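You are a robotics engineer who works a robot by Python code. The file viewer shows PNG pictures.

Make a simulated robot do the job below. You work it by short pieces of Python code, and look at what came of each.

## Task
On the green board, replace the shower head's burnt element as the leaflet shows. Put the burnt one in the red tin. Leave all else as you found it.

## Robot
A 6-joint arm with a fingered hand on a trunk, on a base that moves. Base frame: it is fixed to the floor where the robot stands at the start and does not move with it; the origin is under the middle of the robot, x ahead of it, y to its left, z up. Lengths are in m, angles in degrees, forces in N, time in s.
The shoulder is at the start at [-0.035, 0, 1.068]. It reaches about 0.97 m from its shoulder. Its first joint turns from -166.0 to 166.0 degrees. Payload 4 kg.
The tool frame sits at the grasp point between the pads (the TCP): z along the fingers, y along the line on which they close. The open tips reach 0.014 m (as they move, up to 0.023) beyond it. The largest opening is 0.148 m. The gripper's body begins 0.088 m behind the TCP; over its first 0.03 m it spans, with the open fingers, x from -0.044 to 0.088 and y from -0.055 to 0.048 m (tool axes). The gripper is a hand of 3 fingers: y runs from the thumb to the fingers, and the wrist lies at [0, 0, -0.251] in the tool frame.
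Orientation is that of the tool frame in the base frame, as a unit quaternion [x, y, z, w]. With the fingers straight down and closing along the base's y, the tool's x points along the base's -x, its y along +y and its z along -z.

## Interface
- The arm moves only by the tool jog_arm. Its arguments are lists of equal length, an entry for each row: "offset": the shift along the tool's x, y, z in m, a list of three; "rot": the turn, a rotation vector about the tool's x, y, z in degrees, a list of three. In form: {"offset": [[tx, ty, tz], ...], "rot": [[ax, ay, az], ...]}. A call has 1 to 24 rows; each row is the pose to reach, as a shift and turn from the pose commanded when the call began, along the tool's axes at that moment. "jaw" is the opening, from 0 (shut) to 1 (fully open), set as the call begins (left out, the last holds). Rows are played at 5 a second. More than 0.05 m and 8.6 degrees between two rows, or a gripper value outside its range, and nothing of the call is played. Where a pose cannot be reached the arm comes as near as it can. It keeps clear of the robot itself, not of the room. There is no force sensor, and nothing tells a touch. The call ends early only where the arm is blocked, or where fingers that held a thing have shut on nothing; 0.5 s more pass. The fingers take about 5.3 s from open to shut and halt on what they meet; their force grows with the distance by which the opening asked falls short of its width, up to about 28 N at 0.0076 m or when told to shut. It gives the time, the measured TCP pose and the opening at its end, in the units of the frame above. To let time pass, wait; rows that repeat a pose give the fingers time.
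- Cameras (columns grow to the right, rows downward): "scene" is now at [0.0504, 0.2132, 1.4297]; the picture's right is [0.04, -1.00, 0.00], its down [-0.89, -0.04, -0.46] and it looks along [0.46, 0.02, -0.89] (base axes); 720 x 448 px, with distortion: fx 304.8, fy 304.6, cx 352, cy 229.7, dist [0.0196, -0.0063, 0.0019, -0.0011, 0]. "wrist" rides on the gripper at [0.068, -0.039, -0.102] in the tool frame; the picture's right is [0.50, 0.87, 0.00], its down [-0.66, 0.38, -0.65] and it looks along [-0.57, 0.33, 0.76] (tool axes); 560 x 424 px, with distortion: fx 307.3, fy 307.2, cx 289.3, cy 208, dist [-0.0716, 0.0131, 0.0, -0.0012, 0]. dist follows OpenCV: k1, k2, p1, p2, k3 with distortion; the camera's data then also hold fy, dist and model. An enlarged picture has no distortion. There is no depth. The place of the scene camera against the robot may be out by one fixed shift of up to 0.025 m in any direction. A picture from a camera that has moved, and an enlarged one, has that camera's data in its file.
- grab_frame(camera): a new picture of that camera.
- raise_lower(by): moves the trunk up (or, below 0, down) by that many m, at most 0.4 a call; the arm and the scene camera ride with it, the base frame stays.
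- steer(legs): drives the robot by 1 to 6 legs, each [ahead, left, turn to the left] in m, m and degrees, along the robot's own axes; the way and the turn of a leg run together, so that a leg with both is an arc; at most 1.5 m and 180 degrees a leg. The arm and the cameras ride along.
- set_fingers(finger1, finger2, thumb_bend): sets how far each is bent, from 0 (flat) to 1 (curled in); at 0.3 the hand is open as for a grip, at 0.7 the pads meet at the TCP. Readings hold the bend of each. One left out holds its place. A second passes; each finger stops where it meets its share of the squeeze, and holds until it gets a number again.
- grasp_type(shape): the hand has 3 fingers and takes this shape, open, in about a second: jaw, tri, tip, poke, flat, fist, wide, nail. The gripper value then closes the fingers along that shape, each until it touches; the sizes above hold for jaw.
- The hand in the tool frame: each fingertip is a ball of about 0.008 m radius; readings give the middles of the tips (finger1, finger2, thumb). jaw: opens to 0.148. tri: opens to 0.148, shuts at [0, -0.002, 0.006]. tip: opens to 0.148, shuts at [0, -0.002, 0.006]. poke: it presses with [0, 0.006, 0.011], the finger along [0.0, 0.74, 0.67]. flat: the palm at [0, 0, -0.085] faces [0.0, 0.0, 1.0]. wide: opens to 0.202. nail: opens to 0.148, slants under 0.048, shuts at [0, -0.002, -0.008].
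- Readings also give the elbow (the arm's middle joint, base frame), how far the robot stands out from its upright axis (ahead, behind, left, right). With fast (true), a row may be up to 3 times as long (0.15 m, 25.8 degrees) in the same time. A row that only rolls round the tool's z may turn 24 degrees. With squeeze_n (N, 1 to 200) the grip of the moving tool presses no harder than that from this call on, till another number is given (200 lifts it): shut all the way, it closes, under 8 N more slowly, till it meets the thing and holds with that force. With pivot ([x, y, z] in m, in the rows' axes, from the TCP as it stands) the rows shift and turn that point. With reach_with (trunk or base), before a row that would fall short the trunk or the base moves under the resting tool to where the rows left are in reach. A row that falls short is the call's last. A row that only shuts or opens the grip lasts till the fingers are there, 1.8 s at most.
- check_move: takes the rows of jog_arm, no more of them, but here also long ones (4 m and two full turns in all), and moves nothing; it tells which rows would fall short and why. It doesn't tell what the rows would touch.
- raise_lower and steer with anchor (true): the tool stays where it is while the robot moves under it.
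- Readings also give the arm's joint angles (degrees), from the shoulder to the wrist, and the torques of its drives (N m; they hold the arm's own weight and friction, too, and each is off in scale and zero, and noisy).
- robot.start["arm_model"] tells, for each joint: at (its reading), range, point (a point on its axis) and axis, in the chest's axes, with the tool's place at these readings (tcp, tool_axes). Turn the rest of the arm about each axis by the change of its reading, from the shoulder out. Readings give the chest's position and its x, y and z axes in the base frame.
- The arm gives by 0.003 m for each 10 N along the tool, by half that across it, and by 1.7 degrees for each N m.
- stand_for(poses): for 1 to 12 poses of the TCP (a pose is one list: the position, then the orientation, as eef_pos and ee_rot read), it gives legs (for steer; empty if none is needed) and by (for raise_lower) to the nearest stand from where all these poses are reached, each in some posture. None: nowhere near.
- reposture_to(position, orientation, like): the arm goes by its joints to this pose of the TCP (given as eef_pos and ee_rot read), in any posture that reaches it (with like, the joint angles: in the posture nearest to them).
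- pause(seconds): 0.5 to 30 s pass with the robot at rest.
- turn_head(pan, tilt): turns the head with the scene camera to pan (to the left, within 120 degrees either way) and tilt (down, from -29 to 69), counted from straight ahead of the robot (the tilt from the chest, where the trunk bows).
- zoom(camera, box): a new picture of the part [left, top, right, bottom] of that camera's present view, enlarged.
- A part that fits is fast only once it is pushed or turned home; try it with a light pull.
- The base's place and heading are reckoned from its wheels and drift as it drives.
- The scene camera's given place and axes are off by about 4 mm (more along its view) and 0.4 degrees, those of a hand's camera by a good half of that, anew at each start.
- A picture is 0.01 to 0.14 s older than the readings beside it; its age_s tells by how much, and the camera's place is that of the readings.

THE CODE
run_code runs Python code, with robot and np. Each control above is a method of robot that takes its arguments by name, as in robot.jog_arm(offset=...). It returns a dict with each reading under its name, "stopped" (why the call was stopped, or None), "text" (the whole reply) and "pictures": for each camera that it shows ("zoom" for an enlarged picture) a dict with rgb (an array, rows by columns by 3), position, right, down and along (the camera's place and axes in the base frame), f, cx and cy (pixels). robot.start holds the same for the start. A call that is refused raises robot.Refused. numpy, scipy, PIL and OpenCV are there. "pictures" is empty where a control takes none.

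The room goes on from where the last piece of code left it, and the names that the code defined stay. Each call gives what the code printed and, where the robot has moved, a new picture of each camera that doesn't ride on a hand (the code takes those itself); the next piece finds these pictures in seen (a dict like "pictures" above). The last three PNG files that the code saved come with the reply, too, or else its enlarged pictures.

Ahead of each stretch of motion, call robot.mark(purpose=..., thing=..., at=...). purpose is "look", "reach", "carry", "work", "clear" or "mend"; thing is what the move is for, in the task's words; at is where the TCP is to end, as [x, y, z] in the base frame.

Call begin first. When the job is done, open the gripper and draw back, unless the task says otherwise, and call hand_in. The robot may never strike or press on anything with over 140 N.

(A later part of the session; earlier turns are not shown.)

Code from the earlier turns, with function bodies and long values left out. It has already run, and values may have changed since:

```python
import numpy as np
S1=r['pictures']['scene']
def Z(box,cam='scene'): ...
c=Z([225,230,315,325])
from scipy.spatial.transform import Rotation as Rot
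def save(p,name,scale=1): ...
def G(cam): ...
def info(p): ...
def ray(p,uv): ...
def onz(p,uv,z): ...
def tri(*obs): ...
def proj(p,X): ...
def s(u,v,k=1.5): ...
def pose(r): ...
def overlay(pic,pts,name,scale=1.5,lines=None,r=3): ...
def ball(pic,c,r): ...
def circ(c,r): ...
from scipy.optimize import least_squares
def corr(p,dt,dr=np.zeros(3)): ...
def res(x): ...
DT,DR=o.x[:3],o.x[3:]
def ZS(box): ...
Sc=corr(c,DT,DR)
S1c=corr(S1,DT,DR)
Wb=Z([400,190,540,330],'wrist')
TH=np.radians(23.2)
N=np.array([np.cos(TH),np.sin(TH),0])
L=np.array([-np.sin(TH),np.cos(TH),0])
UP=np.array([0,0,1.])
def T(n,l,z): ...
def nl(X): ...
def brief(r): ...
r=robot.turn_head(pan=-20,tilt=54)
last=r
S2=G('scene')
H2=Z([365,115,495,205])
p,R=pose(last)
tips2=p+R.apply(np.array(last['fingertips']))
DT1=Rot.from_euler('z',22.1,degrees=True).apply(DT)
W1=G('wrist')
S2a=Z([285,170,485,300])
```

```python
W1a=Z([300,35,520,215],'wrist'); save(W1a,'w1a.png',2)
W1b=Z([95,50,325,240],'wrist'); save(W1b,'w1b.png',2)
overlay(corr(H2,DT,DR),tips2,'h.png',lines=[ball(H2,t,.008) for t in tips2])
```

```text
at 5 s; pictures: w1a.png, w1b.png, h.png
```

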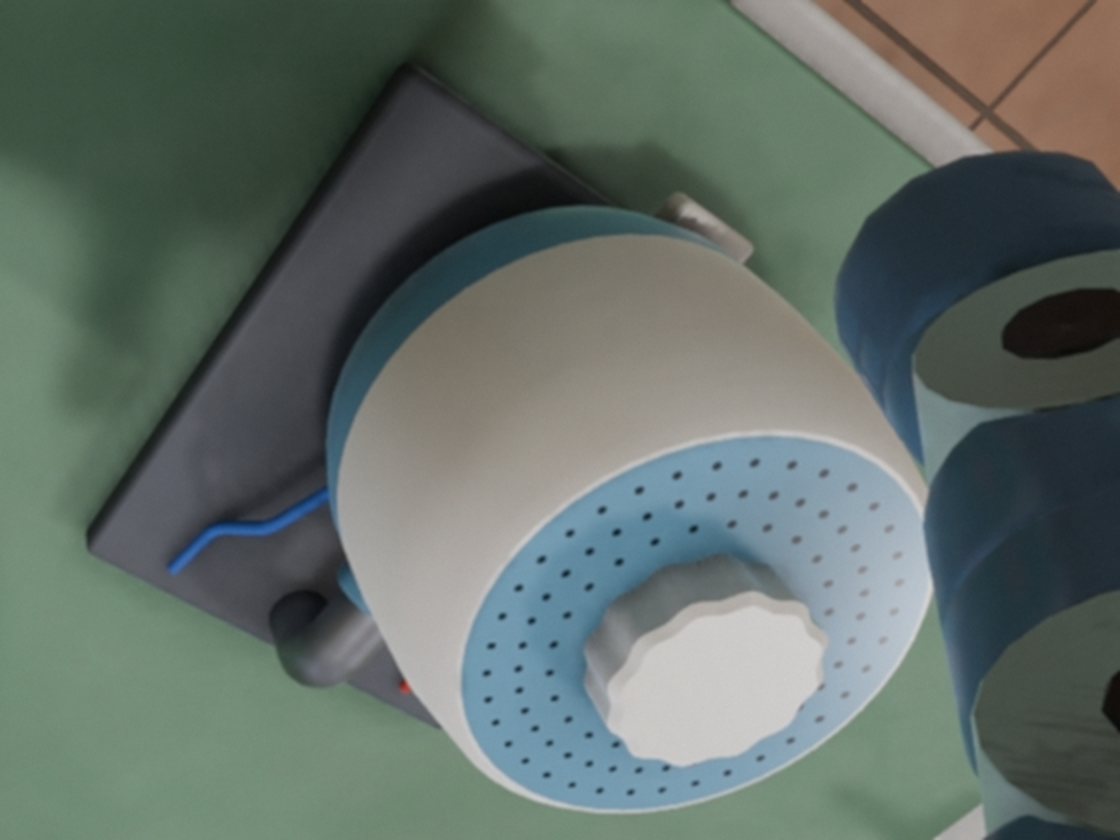

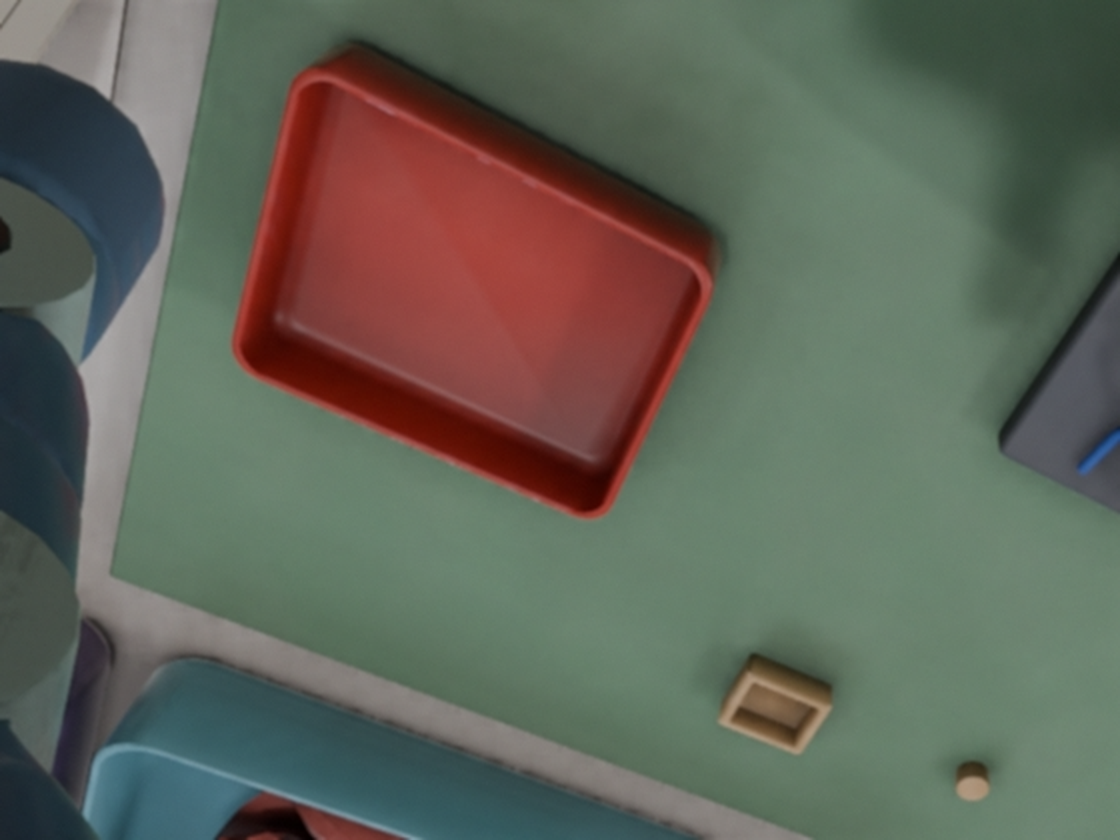

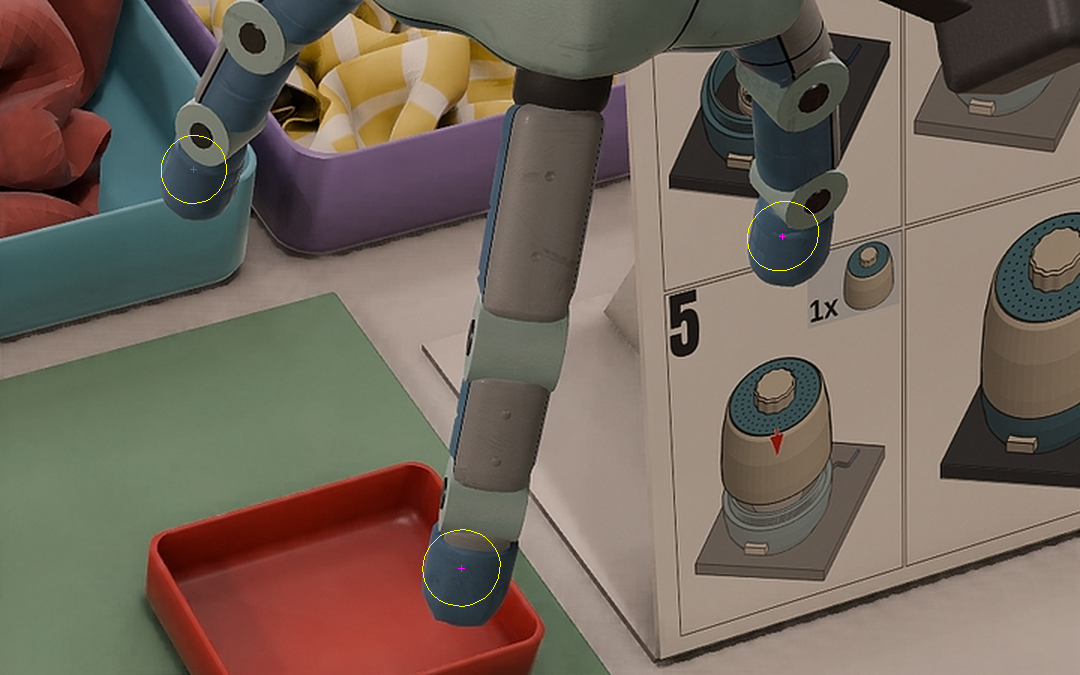

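```python
from scipy.ndimage import map_coordinates, gaussian_filter
CAL=np.r_[DT,DR,np.zeros(6)]
def iswrist(p): return p['rgb'].shape[1]<=560
def C(p,cal=None):
    cal=CAL if cal is None else cal
    if iswrist(p):
        M=np.stack([p['right'],p['down'],p['along']],1)
        return corr(p,M@cal[6:9],cal[9:12])
    return corr(p,cal[:3],cal[3:6])
OBS={}  # name -> [(pic,uv,sigma)]
def ob(name,pic,uv,k,sg=1.): OBS.setdefault(name,[]).append((pic,s(*uv,k=k),sg))
ob('peg',S2a,(149.5,123),1.5);ob('peg',W1b,(972,785),2)
ob('tinNL',S2a,(577,214),1.5,1.5);ob('tinNL',W1b,(705,271),2,1.5)
ob('tinFL',S2a,(505,89),1.5,1.5);ob('tinFL',W1b,(598,514),2,1.5)
ob('tinFR',S2a,(692,37),1.5,1.5);ob('tinFR',W1b,(240,362),2,1.5)
ob('tinNR',S2a,(773,154),1.5,1.5);ob('tinNR',W1b,(306,75),2,1.5)
ob('bFR',H2,(334,292),1.5,1.5);ob('bFR',W1b,(112,575),2)
ob('frFL',S2a,(267,66),1.5,1.5);ob('frFL',W1b,(798,751),2,1.)
ob('frFR',S2a,(324,51),1.5,1.5);ob('frFR',W1b,(720,722),2,1.)
ob('plNR',S2a,(486,527),1.5,2);ob('plNR',W1a,(411,72),2,2)
ob('knob',S2a,(286,289),1.5,1.5);ob('knob',W1a,(721,685),2,1.5)
ob('eltop',S2a,(766,321),1.5,1);ob('eltop',W1,(500,9),2,1)
KNOWN=[(H2,tips2[0],s(465,584),4),(H2,tips2[1],s(196,185),4),(H2,tips2[2],s(786,250),4)]
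COBS={} # name -> [(pic, pts, sigma)]
CIRC={}
PTS={}
def edgepts(pic,c,r,feat,dr=0.003,sign=1,angs=None,thr=0):
    q=C(pic); F=gaussian_filter(feat(pic['rgb'].astype(float)),0.8); out=[]
    for a in (np.radians(np.arange(0,360,6)) if angs is None else np.radians(angs)):
        rr=np.linspace(r-dr,r+dr,61)
        uv=proj(q,np.array(c)+rr[:,None]*[np.cos(a),np.sin(a),0])
        if uv.min()<1 or uv[:,0].max()>F.shape[1]-2 or uv[:,1].max()>F.shape[0]-2: continue
        f=map_coordinates(F,[uv[:,1],uv[:,0]],order=3); g=np.gradient(f)/np.linalg.norm(uv[1]-uv[0]); g=np.abs(g) if sign==0 else sign*g
        i=np.argmax(g)
        if 2<i<58 and g[i]>thr: out.append(uv[i])
    return np.array(out)
def onz_many(q,uv,z):
    if 'dist' in q: return np.array([onz(q,x,z) for x in uv])
    d=((uv[:,0]-q['cx'])/q['f'])[:,None]*q['right']+((uv[:,1]-q['cy'])/q['f'])[:,None]*q['down']+q['along']
    return q['position']+d*((z-q['position'][2])/d[:,2])[:,None]
def BA(verbose=True):
    global CAL
    names=[k for k in OBS if len(OBS[k])>1]; cn=list(COBS)
    x0=[CAL]+[tri(*[(C(p),uv) for p,uv,_ in OBS[k]])[0] for k in names]+[CIRC[k] for k in cn]
    x0=np.concatenate(x0)
    def f(x):
        cal=x[:12];e=[];i=12;f.d={}
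        for k in names:
            X=x[i:i+3];i+=3;PTS[k]=X.copy()
            ee=np.concatenate([(proj(C(p,cal),X)[0]-uv)/sg for p,uv,sg in OBS[k]]);e.append(ee);f.d[k]=ee
        for k in cn:
            c=x[i:i+4];i+=4;CIRC[k]=c.copy();f.d[k]=[]
            for p,uv,sg in COBS[k]:
                X=onz_many(C(p,cal),uv,c[2]);ee=(np.linalg.norm(X[:,:2]-c[:2],axis=1)-c[3])/sg;e.append(ee);f.d[k].append(np.median(np.abs(ee))*sg*1000)
        for p,X,uv,sg in KNOWN: e.append((proj(C(p,cal),X)[0]-uv)/sg)
        f.d['known']=np.concatenate(e[-len(KNOWN):])
        e+=[cal[:3]/.015,cal[3:6]/np.radians(.3),cal[6:9]/np.array([.0015,.0015,.0025]),cal[9:12]/np.radians(.2)]
        return np.concatenate(e)
    o=least_squares(f,x0,x_scale=.01,loss='soft_l1');f(o.x);CAL=o.x[:12]
    if verbose:
        print('CAL',CAL)
        for k in names: print(k,PTS[k],np.round(f.d[k],1))
        for k in cn: print(k,CIRC[k],np.round(f.d[k],2))
        print(np.round(f.d['known'],1))
BA()
blue=lambda I:(I[...,2]-I[...,0])/(I.sum(2)+30)*300
K=PTS['knob']; c0=K-[0,0,.018]
CIRC['face']=np.r_[c0,0.048]
for it in range(2):
    COBS['face']=[(p,edgepts(p,CIRC['face'][:3],CIRC['face'][3],blue,sign=-1,thr=2,dr=.004 if it==0 else .0015),.0005) for p in (S2a,W1a)]
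    BA(it==1)
F=CIRC['face']
for p,nm in((S2a,'a.png'),(W1a,'b.png')):
    overlay(C(p),[PTS['knob']],nm,lines=[circ(F[:3],F[3]),circ(F[:3],.0215),circ([F[0],F[1],PTS['knob'][2]],.0215),circ([F[0],F[1],.862],.062)])
```

```text
CAL [-0.0153 -0.0005  0.0168 -0.0001  0.0011  0.0005  0.0004  0.0002  0.0022 -0.0006  0.0005 -0.0002]
peg [0.7158 0.4552 0.8308] [-0.1 -0.2  0.1 -0.2]
tinNL [0.6467 0.2292 0.8474] [ 0.6  0.7 -0.   0.7]
tinFL [0.7278 0.2653 0.8521] [ 0.1  0.2 -0.   0.2]
tinFR [0.7727 0.1637 0.8514] [-0.3 -0.4  0.  -0.3]
tinNR [0.6916 0.1276 0.848 ] [0. 0. 0. 0.]
bFR [0.9036 0.1856 0.8233] [ 0.1  0.2 -0.   0.2]
frFL [0.7564 0.3948 0.8353] [-0. -0.  0. -0.]
frFR [0.7694 0.3643 0.836 ] [-0.2 -0.5  0.1 -0.3]
plNR [0.4755 0.2737 0.8343] [1.  0.6 0.1 0.7]
knob [0.4891 0.3586 0.9892] [-0.2 -0.3  0.  -0.2]
eltop [0.5577 0.153  0.8852] [-0.2 -0.1 -0.  -0.2]
[-0.1  0.2 -0.1 -0.2 -0.3  0.1]
CAL [-0.0154 -0.0009  0.0185 -0.002  -0.0001  0.0011  0.0006 -0.0003  0.0033 -0.0006  0.0003 -0.0004]
peg [0.7165 0.4562 0.8291] [ 0.   0.1 -0.   0.1]
tinNL [0.6468 0.2296 0.8465] [ 0.7  0.7 -0.   0.7]
tinFL [0.728  0.2658 0.851 ] [ 0.1  0.2 -0.   0.2]
tinFR [0.7726 0.164  0.8507] [-0.3 -0.4  0.  -0.3]
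tinNR [0.6915 0.1279 0.8474] [-0.1 -0.1 -0.  -0.1]
bFR [0.9041 0.186  0.822 ] [ 0.1  0.2 -0.   0.1]
frFL [0.7571 0.3956 0.8337] [ 0.1  0.1 -0.   0.1]
frFR [0.77   0.365  0.8345] [-0.1 -0.3  0.1 -0.2]
plNR [0.4756 0.2742 0.8329] [0.9 0.6 0.1 0.7]
knob [0.4893 0.359  0.9883] [ 0.  0. -0.  0.]
eltop [0.5577 0.1532 0.8845] [-0.3 -0.2 -0.1 -0.5]
face [0.49   0.3594 0.9721 0.0459] [0.02 0.03]
[-0.1  0.3  0.  -0.1 -0.3  0.1]
at 5 s; pictures: a.png, b.png
```

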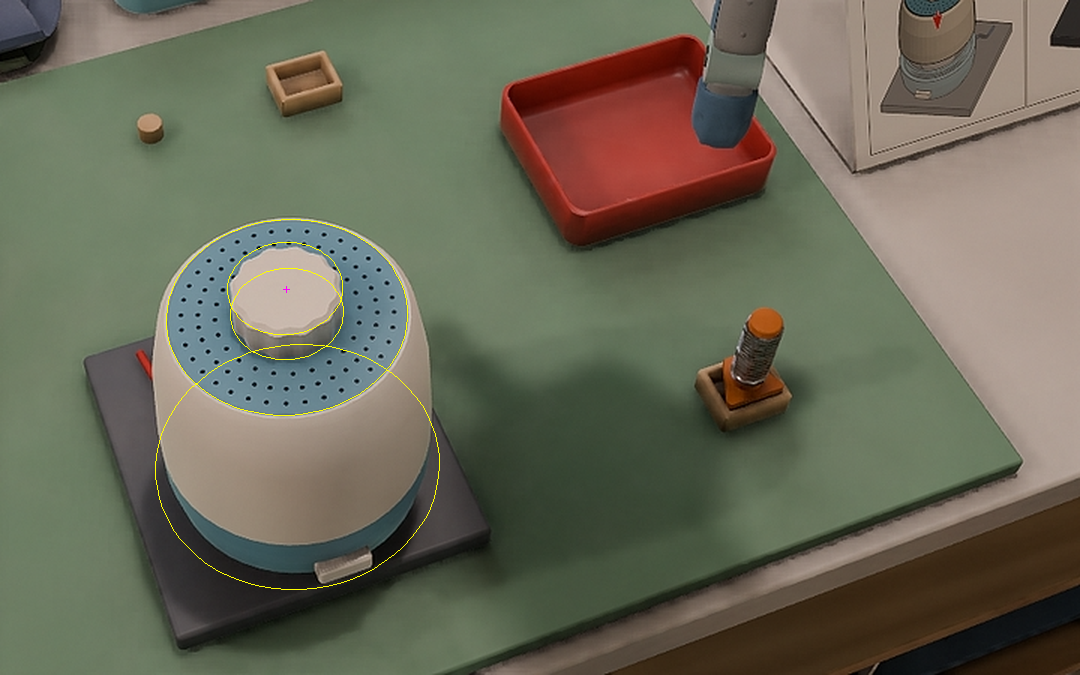

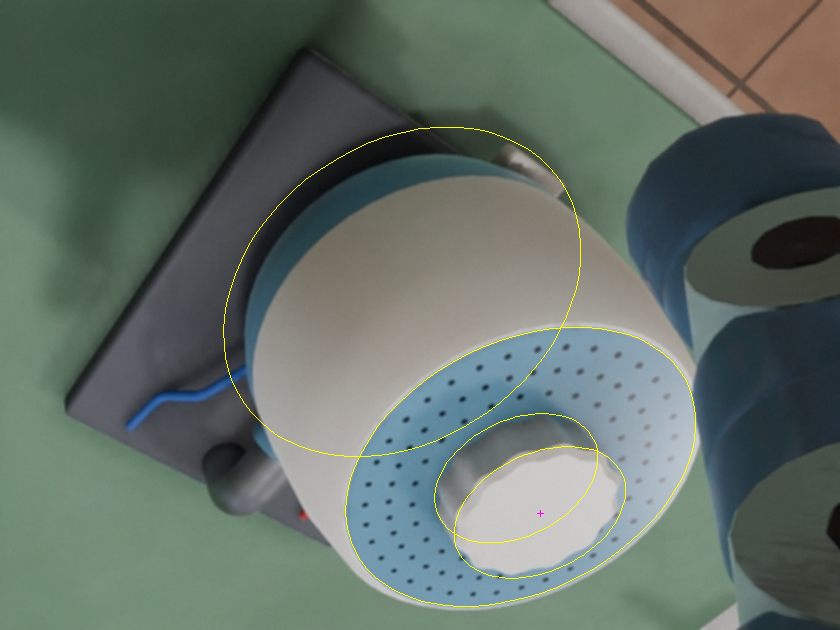

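```python
R0=Rot.from_quat([0,1,0,0])
def RY(psi): return Rot.from_euler('z',psi,degrees=True)*R0
cmdP,cmdR=pose(last); cmdY=22.37
def yaw_of(R,near):
    x=R.apply([-1,0,0]);a=np.degrees(np.arctan2(x[1],x[0]));return a+360*np.round((near-a)/360)
def rows_for(Ps,Ys):
    off=[cmdR.inv().apply(np.array(P)-cmdP).tolist() for P in Ps]
    rot=[(cmdR.inv()*(RY(y) if np.isscalar(y) else y)).as_rotvec(degrees=True).tolist() for y in Ys]
    return off,rot
def play(Ps,Ys,quiet=False,**kw):
    global cmdP,cmdR,cmdY,last
    off,rot=rows_for(Ps,Ys)
    r=robot.jog_arm(offset=off,rot=rot,**kw); last=r
    cmdP=np.array(Ps[-1],float); y=Ys[-1]
    if np.isscalar(y): cmdR=RY(y); cmdY=y
    else: cmdR=y; cmdY=yaw_of(y,cmdY)
    if not quiet or r['stopped']: rep()
    return r
def rep():
    r=last;p,R=pose(r)
    print('stopped',r['stopped'],'t',r['t'],'pos',p,'err mm',np.round((p-cmdP)*1000,1),'yaw',round(yaw_of(R,cmdY),1),'roterr',np.round((R*cmdR.inv()).as_rotvec(degrees=True),2))
    print('  open',r['opening'],'bend',r['bend'],'tips',r['fingertips']);print('  q',r['joint angles'],'tau',r['joint torques'])
def path(wps,y1,n,ease=True):
    # smooth curve (Bezier through control points) from the commanded pose
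    from math import comb
    Cp=np.array([cmdP]+[np.array(w,float) for w in wps]);m=len(Cp)-1
    t=np.linspace(0,1,400);B=sum(comb(m,i)*(t**i*(1-t)**(m-i))[:,None]*Cp[i] for i in range(m+1))
    d=np.r_[0,np.cumsum(np.linalg.norm(np.diff(B,axis=0),axis=1))]
    u=np.arange(1,n+1)/n; e=(.5-.5*np.cos(np.pi*u))*.75+.25*u if ease else u
    Ps=np.stack([np.interp(e*d[-1],d,B[:,k]) for k in range(3)],1) if d[-1]>1e-9 else np.tile(cmdP,(n,1))
    return list(Ps),[float(v) for v in cmdY+(y1-cmdY)*u]
AX=CIRC['face'][:2].copy()
def at(xy,z): return np.array([xy[0],xy[1],z])
Ps,Ys=path([at(AX,1.11),at(AX,1.04)],-181,24)
print(robot.check_move(offset=rows_for(Ps,Ys)[0],rot=rows_for(Ps,Ys)[1])['text'])
robot.mark(purpose='reach',thing='shower head cover',at=at(AX,.9965).tolist())
r=play(Ps,Ys,jaw=0.066/0.148)
print(r['pictures'].keys())
W2=G('wrist');save(W2,'w2.png',2)
```

```text
would fall short: row 22, 23, 24 (row 22: joint 6 at its end (1 is at the shoulder); short by 0.002 m and 76.0 degrees; another posture of the arm reaches the last pose; with reach_with the robot looks for a place from which the rows are in reach)
fingertips at the last pose, as now bent (base frame): [[0.56, 0.316, 1.033], [0.418, 0.319, 1.033], [0.492, 0.441, 1.033]]
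stopped None t 9.9 pos [0.4914 0.3595 1.0397] err mm [ 1.4  0.1 -0.3] yaw -180.9 roterr [0.12 0.23 0.08]
  open 0.0659 bend [0.52, 0.52, 0.52] tips [[0.0349, 0.0213, 0.006], [-0.0358, 0.0201, 0.0062], [0.0, -0.0409, 0.0062]]
  q [-13.7, 2.2, 0.0, 107.6, -2.4, 60.8, 127.9] tau [-0.37, -8.98, -0.3, -4.75, -0.05, 0.11, -0.08]
dict_keys([])
at 10 s; pictures: scene, w2.png
```

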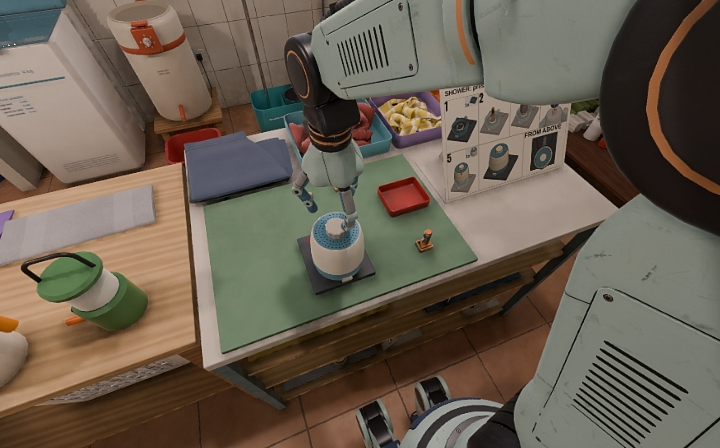

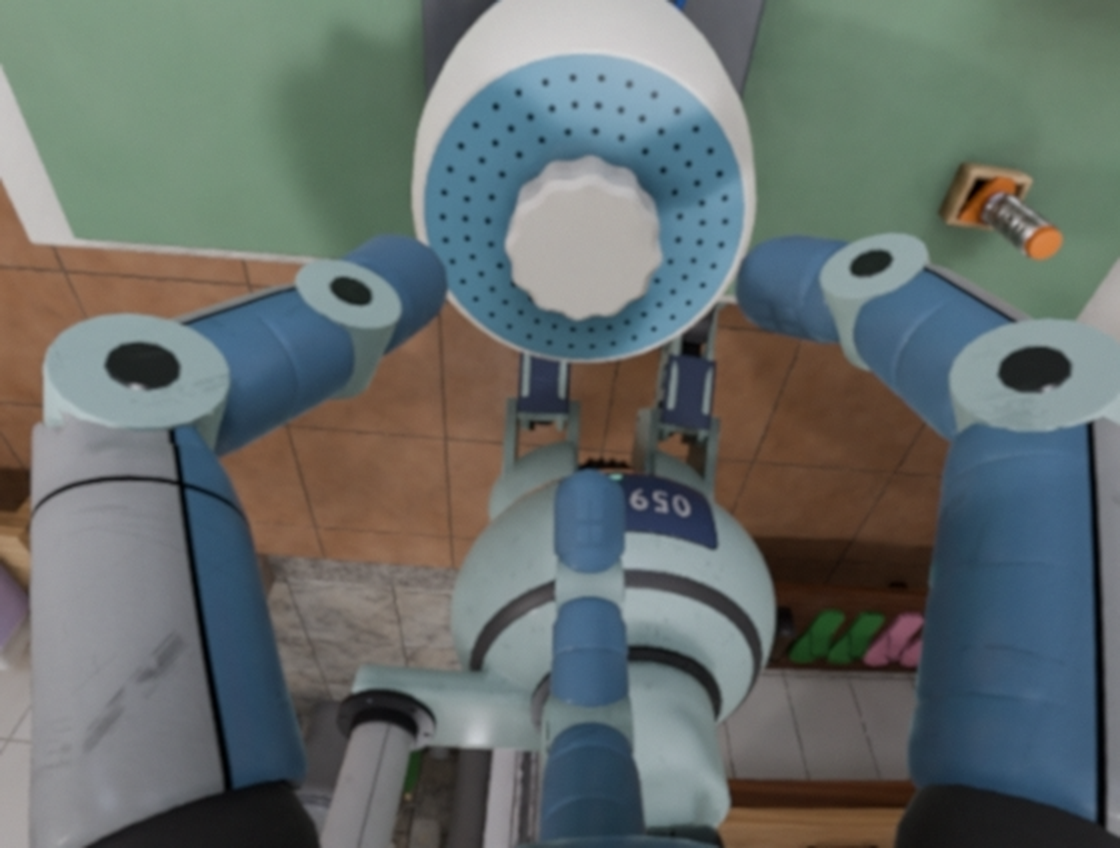

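```python
W2a=Z([180,10,400,195],'wrist'); W2b=Z([455,65,550,145],'wrist'); save(W2b,'w2b.png',1.5)
F=CIRC['face']
COBS['face'].append((W2a,edgepts(W2a,F[:3],F[3],blue,sign=-1,thr=2,dr=.004),.0005))
ob('eltop',W2,(1045,242),2,1)
BA()
F=CIRC['face']
overlay(C(W2a),[PTS['knob']],'a.png',lines=[circ(F[:3],F[3]),circ(F[:3],.021),circ([F[0],F[1],PTS['knob'][2]],.021)])
print(last['chest position'],last['robot x, y, heading'],info(G('scene')))
# seam of the cover
sp1=np.array([s(*x) for x in [(180,490),(215,524),(260,542),(300,546),(345,538),(390,513),(415,482)]])
sp2=np.array([s(*x,k=2) for x in [(341,470),(362,398),(415,333),(480,283),(560,246),(630,235),(700,243)]])
COBS['seam']=[(S2a,sp1,.003),(W1a,sp2,.003)];CIRC['seam']=np.r_[F[:2],.885,.058];BA(False);print(CIRC)
```

```text
CAL [-0.0164 -0.0007  0.0195 -0.0022  0.0002  0.0015 -0.0012 -0.0001  0.0034  0.0015 -0.0009 -0.0011]
peg [0.72   0.4572 0.8248] [ 0.1  0.1 -0.   0.1]
tinNL [0.6499 0.2287 0.842 ] [ 0.7  0.8 -0.   0.8]
tinFL [0.732  0.2652 0.8466] [ 0.1  0.2 -0.   0.2]
tinFR [0.778  0.1624 0.8452] [-0.3 -0.4  0.  -0.4]
tinNR [0.6957 0.1258 0.8419] [0. 0. 0. 0.]
bFR [0.9112 0.1845 0.8161] [-0.  -0.1  0.  -0.1]
frFL [0.761  0.3961 0.8294] [ 0.1  0.2 -0.   0.1]
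frFR [0.7742 0.3653 0.8301] [-0.1 -0.4  0.1 -0.2]
plNR [0.4768 0.2736 0.8291] [1.1 0.7 0.1 0.8]
knob [0.4906 0.3593 0.9859] [-0. -0.  0. -0.]
eltop [0.5599 0.1518 0.8801] [-0.4  0.4  0.1 -0.2  0.9  0.1]
face [0.4913 0.3597 0.9695 0.0463] [0.03 0.05 0.11]
[-0.3  0.1 -0.1 -0.1 -0.7  0.1]
[0.1068, 0.1014, 1.0721] [0.1651, 0.1237, 22.4] {'position': array([0.1528, 0.3139, 1.4424]), 'right': array([ 0.0422, -0.9991,  0.    ]), 'down': array([-0.807 , -0.0341, -0.5896]), 'along': array([ 0.5891,  0.0249, -0.8077]), 'f': 304.8, 'cx': 352.0, 'cy': 229.7, 'fy': 304.6, 'dist': array([ 0.0196, -0.0063,  0.0019, -0.0011,  0.    ]), 'model': 'radial', 'age_s': 0.044}
{'face': array([0.4913, 0.3596, 0.9695, 0.0463]), 'seam': array([0.491 , 0.3593, 0.8886, 0.057 ])}
at 10 s; pictures: w2b.png, a.png
```

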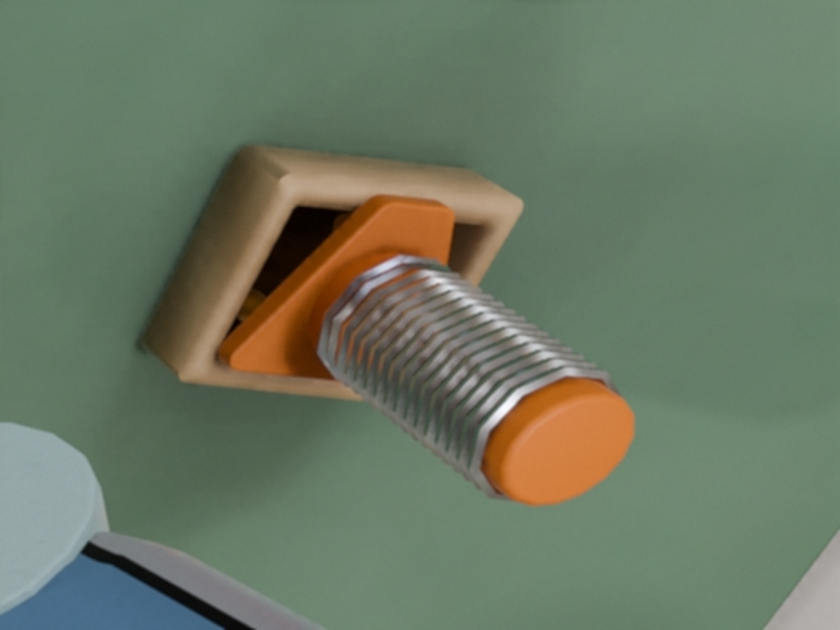

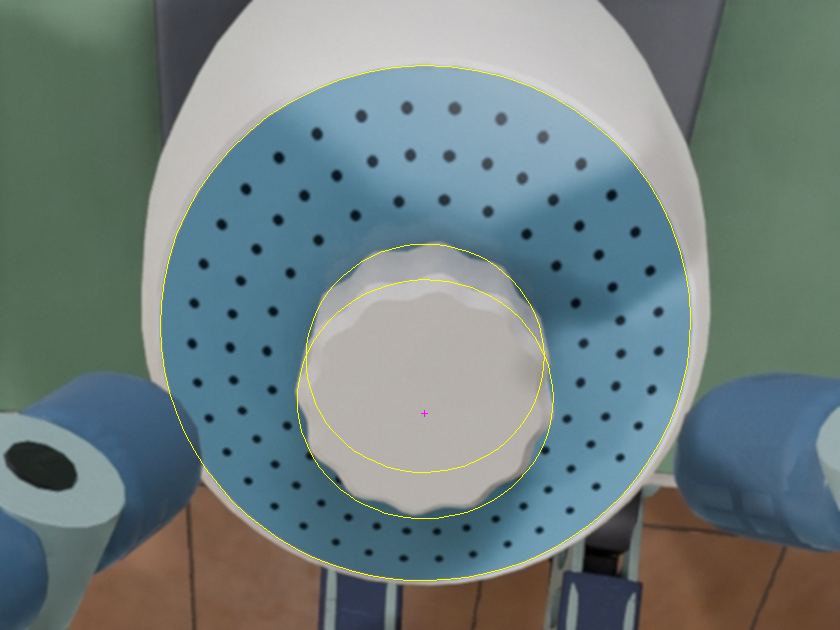

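```python
F=CIRC['face'];q=C(W2a)
az=[]
for uv in [(417,515),(481,506),(530,468),(357,496),(313,454),(553,412),(297,395)]:
    X=onz(q,s(*uv),.9845)-F[:3];az.append(np.degrees(np.arctan2(X[1],X[0]))%30)
print(np.round(az,1))
lobe=np.degrees(np.angle(np.mean(np.exp(1j*np.radians(np.array(az)*12)))))/12
psi=-221+((lobe+15+90+221)%30);print(psi)
AX=np.array([0.4905,0.3595])
Ps,Ys=path([at(AX,.9865)],psi,6)
r=play(Ps,Ys)
W3=G('wrist');save(W3,'w3.png',2)
W3a=Z([170,70,410,290],'wrist')
S3=Z([290,190,400,290]);save(S3,'s3.png',1.5)
```

```text
[25.4 26.6 26.5 24.4 24.3 25.9 24.3]
-199.66700544813386
stopped None t 11.4 pos [0.4916 0.3591 0.9856] err mm [ 1.1 -0.4 -0.9] yaw -199.7 roterr [ 0.15  0.21 -0.03]
  open 0.0659 bend [0.52, 0.52, 0.52] tips [[0.0349, 0.0213, 0.006], [-0.0358, 0.0201, 0.0062], [0.0, -0.0409, 0.0062]]
  q [-13.4, 6.1, 0.0, 112.1, -2.6, 52.3, 146.8] tau [-0.53, -9.34, -0.69, -4.65, -0.15, 0.0, -0.08]
at 11 s; pictures: scene, w3.png, s3.png
```

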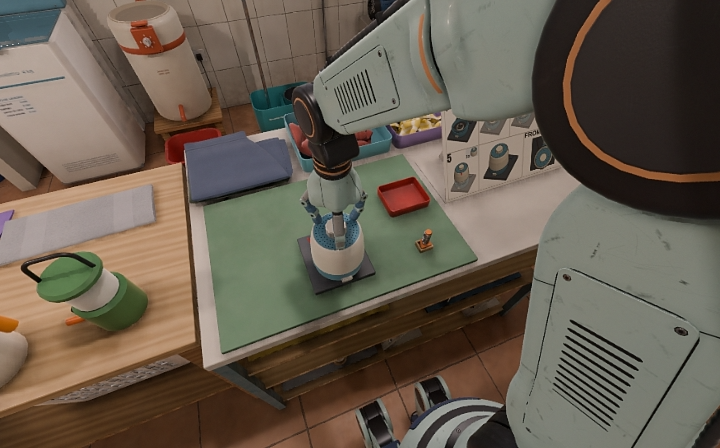

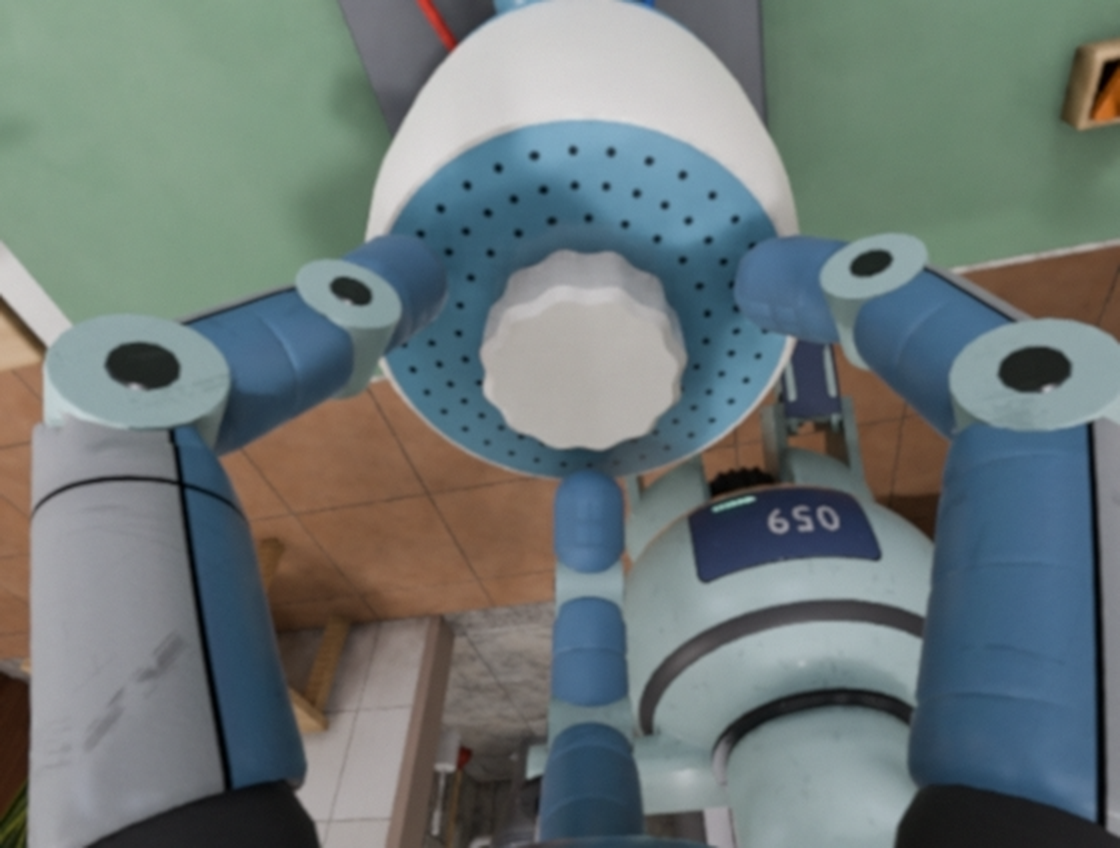

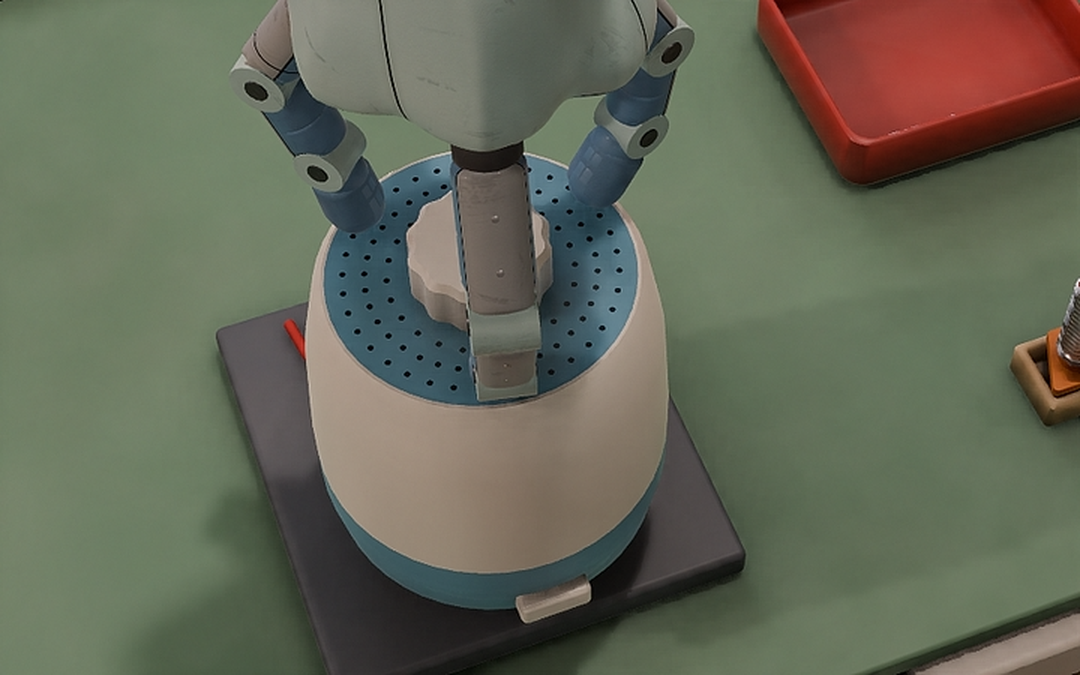

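```python
POSEN={}
def key(p): return tuple(np.round(p['position'],4))
def CC(p,cal=None,nz=None):
    q=C(p,cal); n=(POSEN if nz is None else nz).get(key(p))
    return q if n is None else corr(q,n[:3],n[3:])
EXTRA=[]  # functions(cal, PTS, CIRC) -> residual list
def BA(verbose=True):
    global CAL
    names=[k for k in OBS if len(OBS[k])>1]; cn=list(COBS)
    keys=sorted({key(p) for D in (OBS,COBS) for k in D for p,_,_ in D[k] if iswrist(p)})
    x0=np.concatenate([CAL]+[tri(*[(C(p),uv) for p,uv,_ in OBS[k]])[0] for k in names]+[CIRC[k] for k in cn]+[POSEN.get(k,np.zeros(6)) for k in keys])
    def f(x):
        cal=x[:12];e=[];i=12;f.d={}
        nzv=x[len(x)-6*len(keys):].reshape(-1,6);nz=dict(zip(keys,nzv));f.nz=nz
        cache={}
        def cc(p):
            if id(p) not in cache: cache[id(p)]=CC(p,cal,nz)
            return cache[id(p)]
        for k in names:
            X=x[i:i+3];i+=3;PTS[k]=X.copy()
            ee=np.concatenate([(proj(cc(p),X)[0]-uv)/sg for p,uv,sg in OBS[k]]);e.append(ee);f.d[k]=ee
        for k in cn:
            c=x[i:i+4];i+=4;CIRC[k]=c.copy();f.d[k]=[]
            for p,uv,sg in COBS[k]:
                X=onz_many(cc(p),uv,c[2]);ee=(np.linalg.norm(X[:,:2]-c[:2],axis=1)-c[3])/sg;e.append(ee);f.d[k].append(np.median(np.abs(ee))*sg*1000)
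        for p,X,uv,sg in KNOWN: e.append((proj(C(p,cal),X)[0]-uv)/sg)
        f.d['known']=np.concatenate(e[-len(KNOWN):])
        ex=[np.atleast_1d(g(cal)) for g in EXTRA];f.d['extra']=ex;e+=ex
        e+=[cal[:3]/.015,cal[3:6]/np.radians(.3),cal[6:9]/np.array([.002,.002,.003]),cal[9:12]/np.radians(.2),(nzv/np.r_[[.0005]*3,[.001]*3]).ravel()]
        return np.concatenate(e)
    o=least_squares(f,x0,x_scale=.01,loss='soft_l1',max_nfev=25);f(o.x);CAL=o.x[:12];POSEN.update({k:v.copy() for k,v in f.nz.items()})
    if verbose:
        print('CAL',CAL)
        for k in names: print(k,PTS[k],np.round(f.d[k],1))
        for k in cn: print(k,CIRC[k],np.round(f.d[k],2))
        print(np.round(f.d['known'],1),f.d['extra'])
        for k in keys: print(k,np.round(POSEN[k]*1000,1))
p3,R3=pose(last); tips3=p3+R3.apply(np.array(last['fingertips']))
print(R3.inv().apply(W3['position']-p3), R3.inv().apply(W3['right']),R3.inv().apply(W3['along']))
def mid(cal):
    uv=proj(C(W3,cal),tips3); return [((uv[0,0]+uv[2,0])/2-s(591,0,2)[0])/1.2,(uv[1,0]-s(590,0,2)[0])/1.2]
EXTRA.append(mid)
F=CIRC['face']
a0=np.degrees(np.arctan2(*(W3['position']-F[:3])[[1,0]]))
COBS['face'].append((W3a,edgepts(W3a,F[:3],F[3],blue,sign=-1,thr=2,dr=.004,angs=a0+np.r_[-40:41:4,90:160:4,200:270:4]),.0005))
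import time;t0=time.time();BA();print(time.time()-t0)
F=CIRC['face']
overlay(C(W3a),tips3,'a.png',2,lines=[circ(F[:3],F[3])]+[ball(C(W3a),t,.008) for t in tips3])
overlay(C(S3),tips3,'b.png',lines=[circ(F[:3],F[3])]+[ball(C(S3),t,.008) for t in tips3])
```

```text
[ 0.0674 -0.0379 -0.1029] [ 0.5022  0.8648 -0.0001] [-0.5648  0.328   0.7573]
CAL [-0.0176 -0.0009  0.0211 -0.0031 -0.0001  0.0007 -0.003  -0.0011  0.0033  0.0009  0.0015 -0.0001]
peg [0.7198 0.4578 0.8239] [ 0.   0.1 -0.   0.1]
tinNL [0.6497 0.2285 0.8415] [ 0.7  0.7 -0.   0.7]
tinFL [0.7317 0.2652 0.8461] [ 0.2  0.3 -0.   0.2]
tinFR [0.7768 0.1624 0.8458] [-0.3 -0.4  0.  -0.3]
tinNR [0.6949 0.1258 0.8423] [-0.1 -0.1 -0.  -0.1]
bFR [0.9092 0.1847 0.817 ] [ 0.1  0.2 -0.1  0.2]
frFL [0.7609 0.3964 0.8286] [ 0.1  0.2 -0.   0.1]
frFR [0.774  0.3656 0.8293] [-0.1 -0.3  0.  -0.2]
plNR [0.4764 0.2736 0.828 ] [1.  0.6 0.1 0.7]
knob [0.4905 0.3595 0.9851] [ 0.  0. -0.  0.]
eltop [0.5599 0.1513 0.8794] [-0.5  0.1 -0.1 -0.4  0.3  0.1]
face [0.4911 0.3598 0.9687 0.0465] [0.04 0.04 0.1  0.43]
seam [0.4906 0.3595 0.8875 0.0572] [0.28 0.53]
[-0.6 -0.  -0.1 -0.  -1.   0.1] [array([-0.9426, -2.8074])]
(np.float64(0.5064), np.float64(0.1444), np.float64(1.2104)) [-0.4  0.7 -0.  -0.2  0.4 -0.1]
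(np.float64(0.5589), np.float64(0.3966), np.float64(1.1419)) [ 0.  -1.1  0.4 -0.2  0.4  0.1]
(np.float64(0.5682), np.float64(0.3718), np.float64(1.0883)) [ 0.4  0.4 -0.6  0.5 -0.2 -0.1]
0.46930932998657227
at 11 s; pictures: a.png, b.png
```

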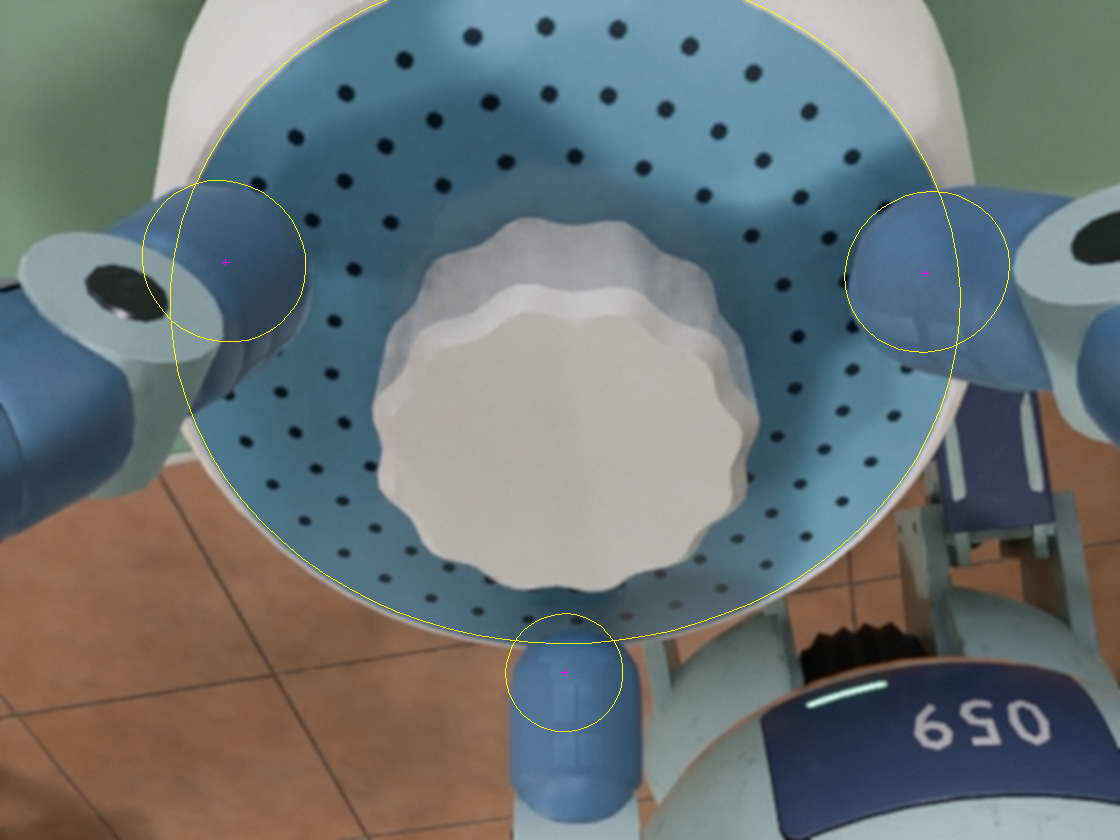

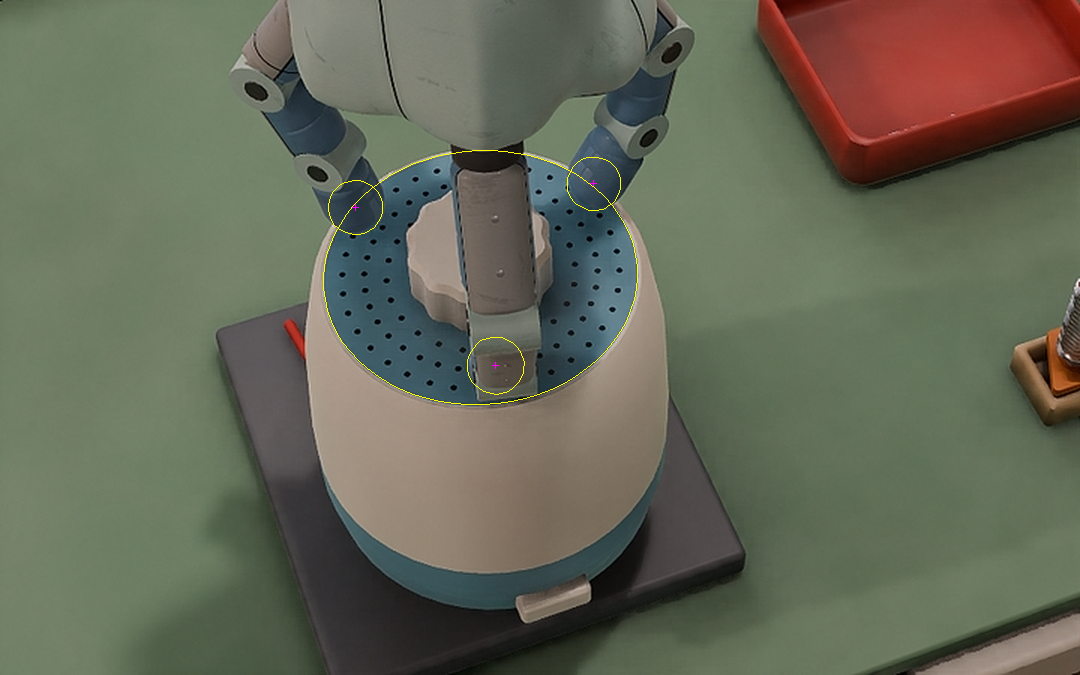

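```python
def grip(j,n=1,**kw): return play([cmdP]*n,[cmdR]*n,jaw=j,**kw)
AX=np.array([0.4902,0.3603])
r=play([at(AX,.986)]*2,[cmdY]*2,jaw=0)
W4=Z([150,30,430,270],'wrist');save(W4,'w4.png',1.5)
robot.mark(purpose='work',thing='shower head cover',at=cmdP.tolist())
Y0=cmdY
r=play([cmdP]*8,[Y0+a for a in (3,8,14,22,32,44,54,60)])
W5=Z([150,30,430,270],'wrist');save(W5,'w5.png',1.5)
S4=Z([290,190,400,290]);save(S4,'s3.png',1.5)
```

```text
stopped None t 12.3 pos [0.4903 0.3596 0.9839] err mm [ 0.1 -0.7 -2.1] yaw -199.6 roterr [0.15 0.21 0.08]
  open 0.0456 bend [0.57, 0.58, 0.57] tips [[0.0271, 0.0158, 0.0059], [-0.0265, 0.0153, 0.0064], [-0.0003, -0.0308, 0.0058]]
  q [-13.4, 6.2, 0.0, 112.2, -2.6, 52.1, 146.7] tau [-0.12, -9.27, -0.94, -4.37, -0.1, 0.08, -0.11]
stopped None t 14.6 pos [0.4903 0.3602 0.9854] err mm [ 0.1 -0.1 -0.6] yaw -139.5 roterr [-0.08  0.22  0.16]
  open 0.0366 bend [0.61, 0.62, 0.6] tips [[0.0214, 0.0126, 0.0048], [-0.0194, 0.0127, 0.0063], [-0.0001, -0.0258, 0.005]]
  q [-13.7, 6.4, 0.0, 112.0, -3.0, 52.3, 87.2] tau [-1.07, -9.06, -0.27, -4.88, 0.48, -0.11, -0.08]
at 15 s; pictures: scene, w4.png, w5.png, s3.png
```

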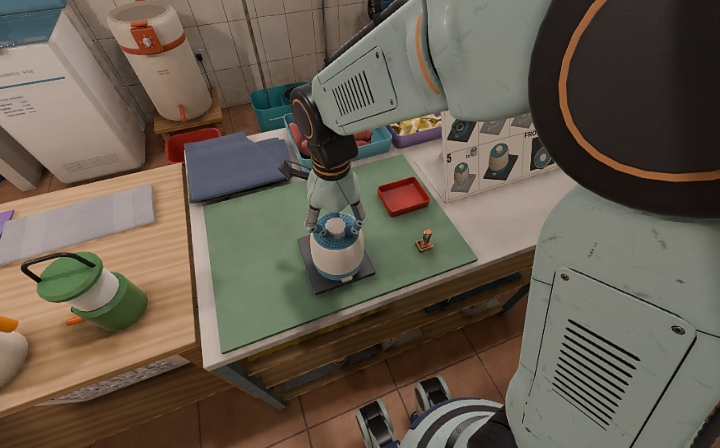

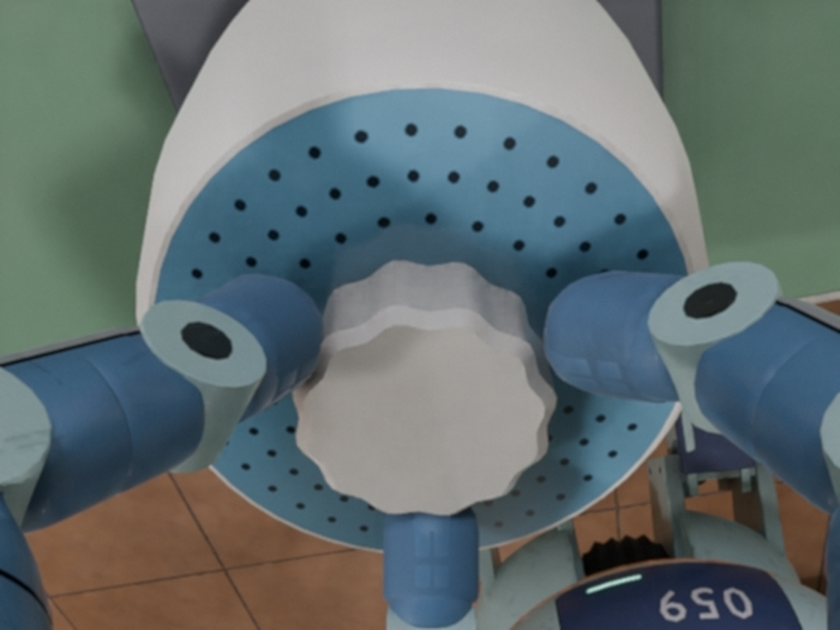

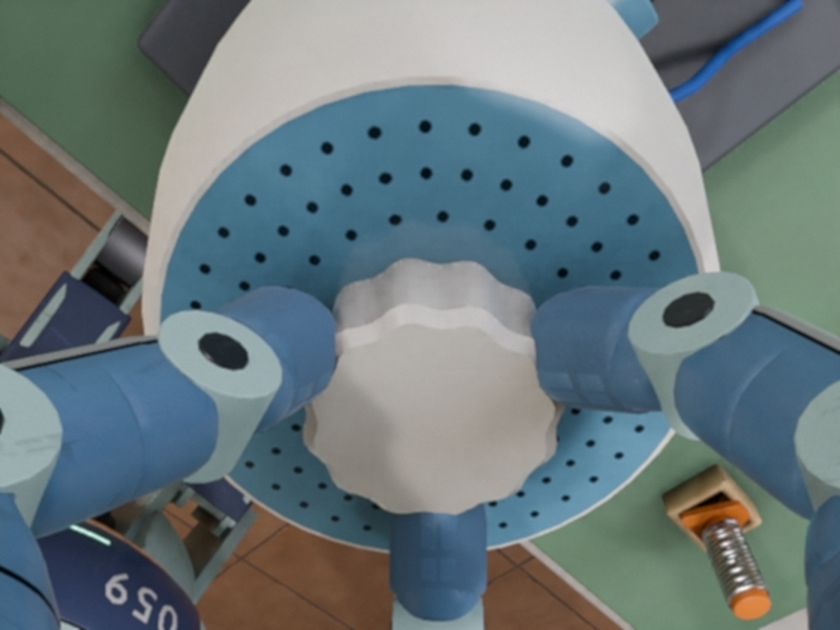

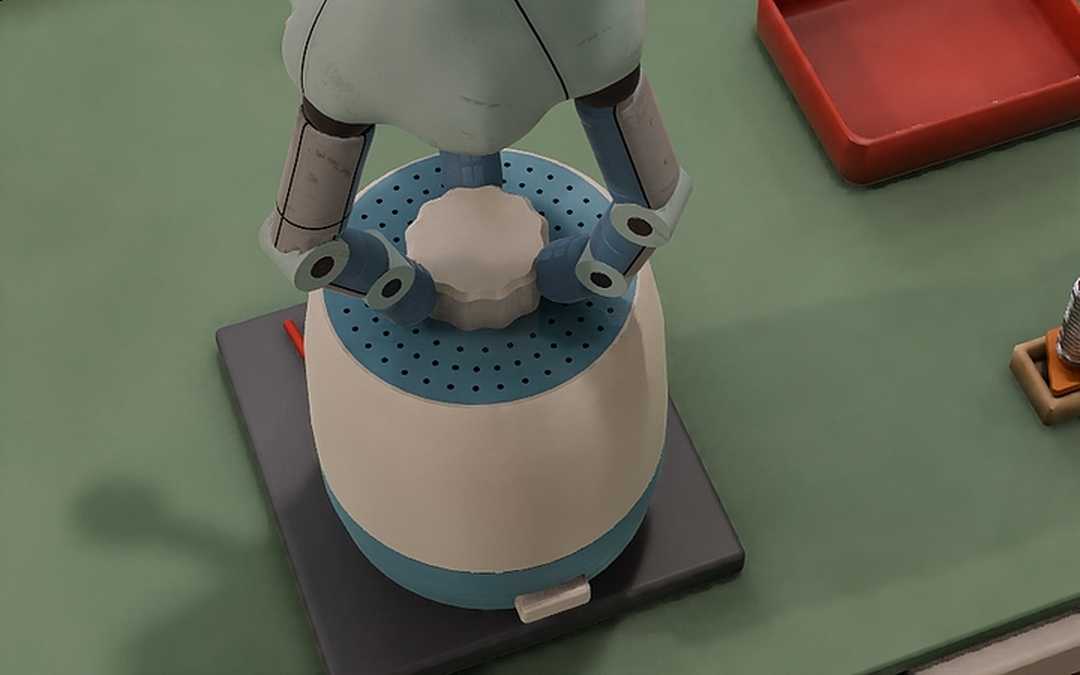

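```python
F0=CIRC['face'].copy()
def face_z(pic,z0):
    angs=np.r_[150:215:2]
    uv=edgepts(pic,[F0[0],F0[1],z0],F0[3],blue,sign=-1,thr=2,dr=.002,angs=angs)
    o=least_squares(lambda z:np.linalg.norm(onz_many(C(pic),uv,z[0])[:,:2]-F0[:2],axis=1)-F0[3],[z0],loss='soft_l1',f_scale=1e-4)
    return o.x[0]
z3,z4=face_z(S3,F0[2]),face_z(S4,F0[2]);print(z3,z4,(z4-z3)*6)
pitch=float(np.clip((z4-z3)*6,.002,.006))
n=16; Ya=cmdY; Yb=114
u=np.arange(1,n+1)/n; e=(.5-.5*np.cos(np.pi*u))*.6+.4*u
Ys=[float(Ya+(Yb-Ya)*v) for v in e]; Ps=[at(AX,.986+pitch*(y-Y0)/360+.0005*v) for y,v in zip(Ys,e)]
r=play(Ps,Ys,fast=True)
W6=Z([150,30,430,270],'wrist');save(W6,'w5.png',1.5)
S5=Z([290,190,400,290]);save(S5,'s3.png',1.5)
```

```text
0.9685533611916006 0.9691677801161269 0.003686513547157766
stopped None t 18.3 pos [0.491  0.3619 0.9869] err mm [ 0.8  1.6 -2.8] yaw 114.5 roterr [-0.06 -0.1   0.5 ]
  open 0.0365 bend [0.61, 0.62, 0.6] tips [[0.0212, 0.0132, 0.0048], [-0.0194, 0.0127, 0.0063], [0.0007, -0.0249, 0.0059]]
  q [-13.7, 6.0, 0.0, 112.0, -2.9, 52.4, -166.8] tau [0.8, -10.54, -0.72, -5.43, -0.74, 0.46, -0.16]
at 18 s; pictures: scene, w5.png, s3.png
```

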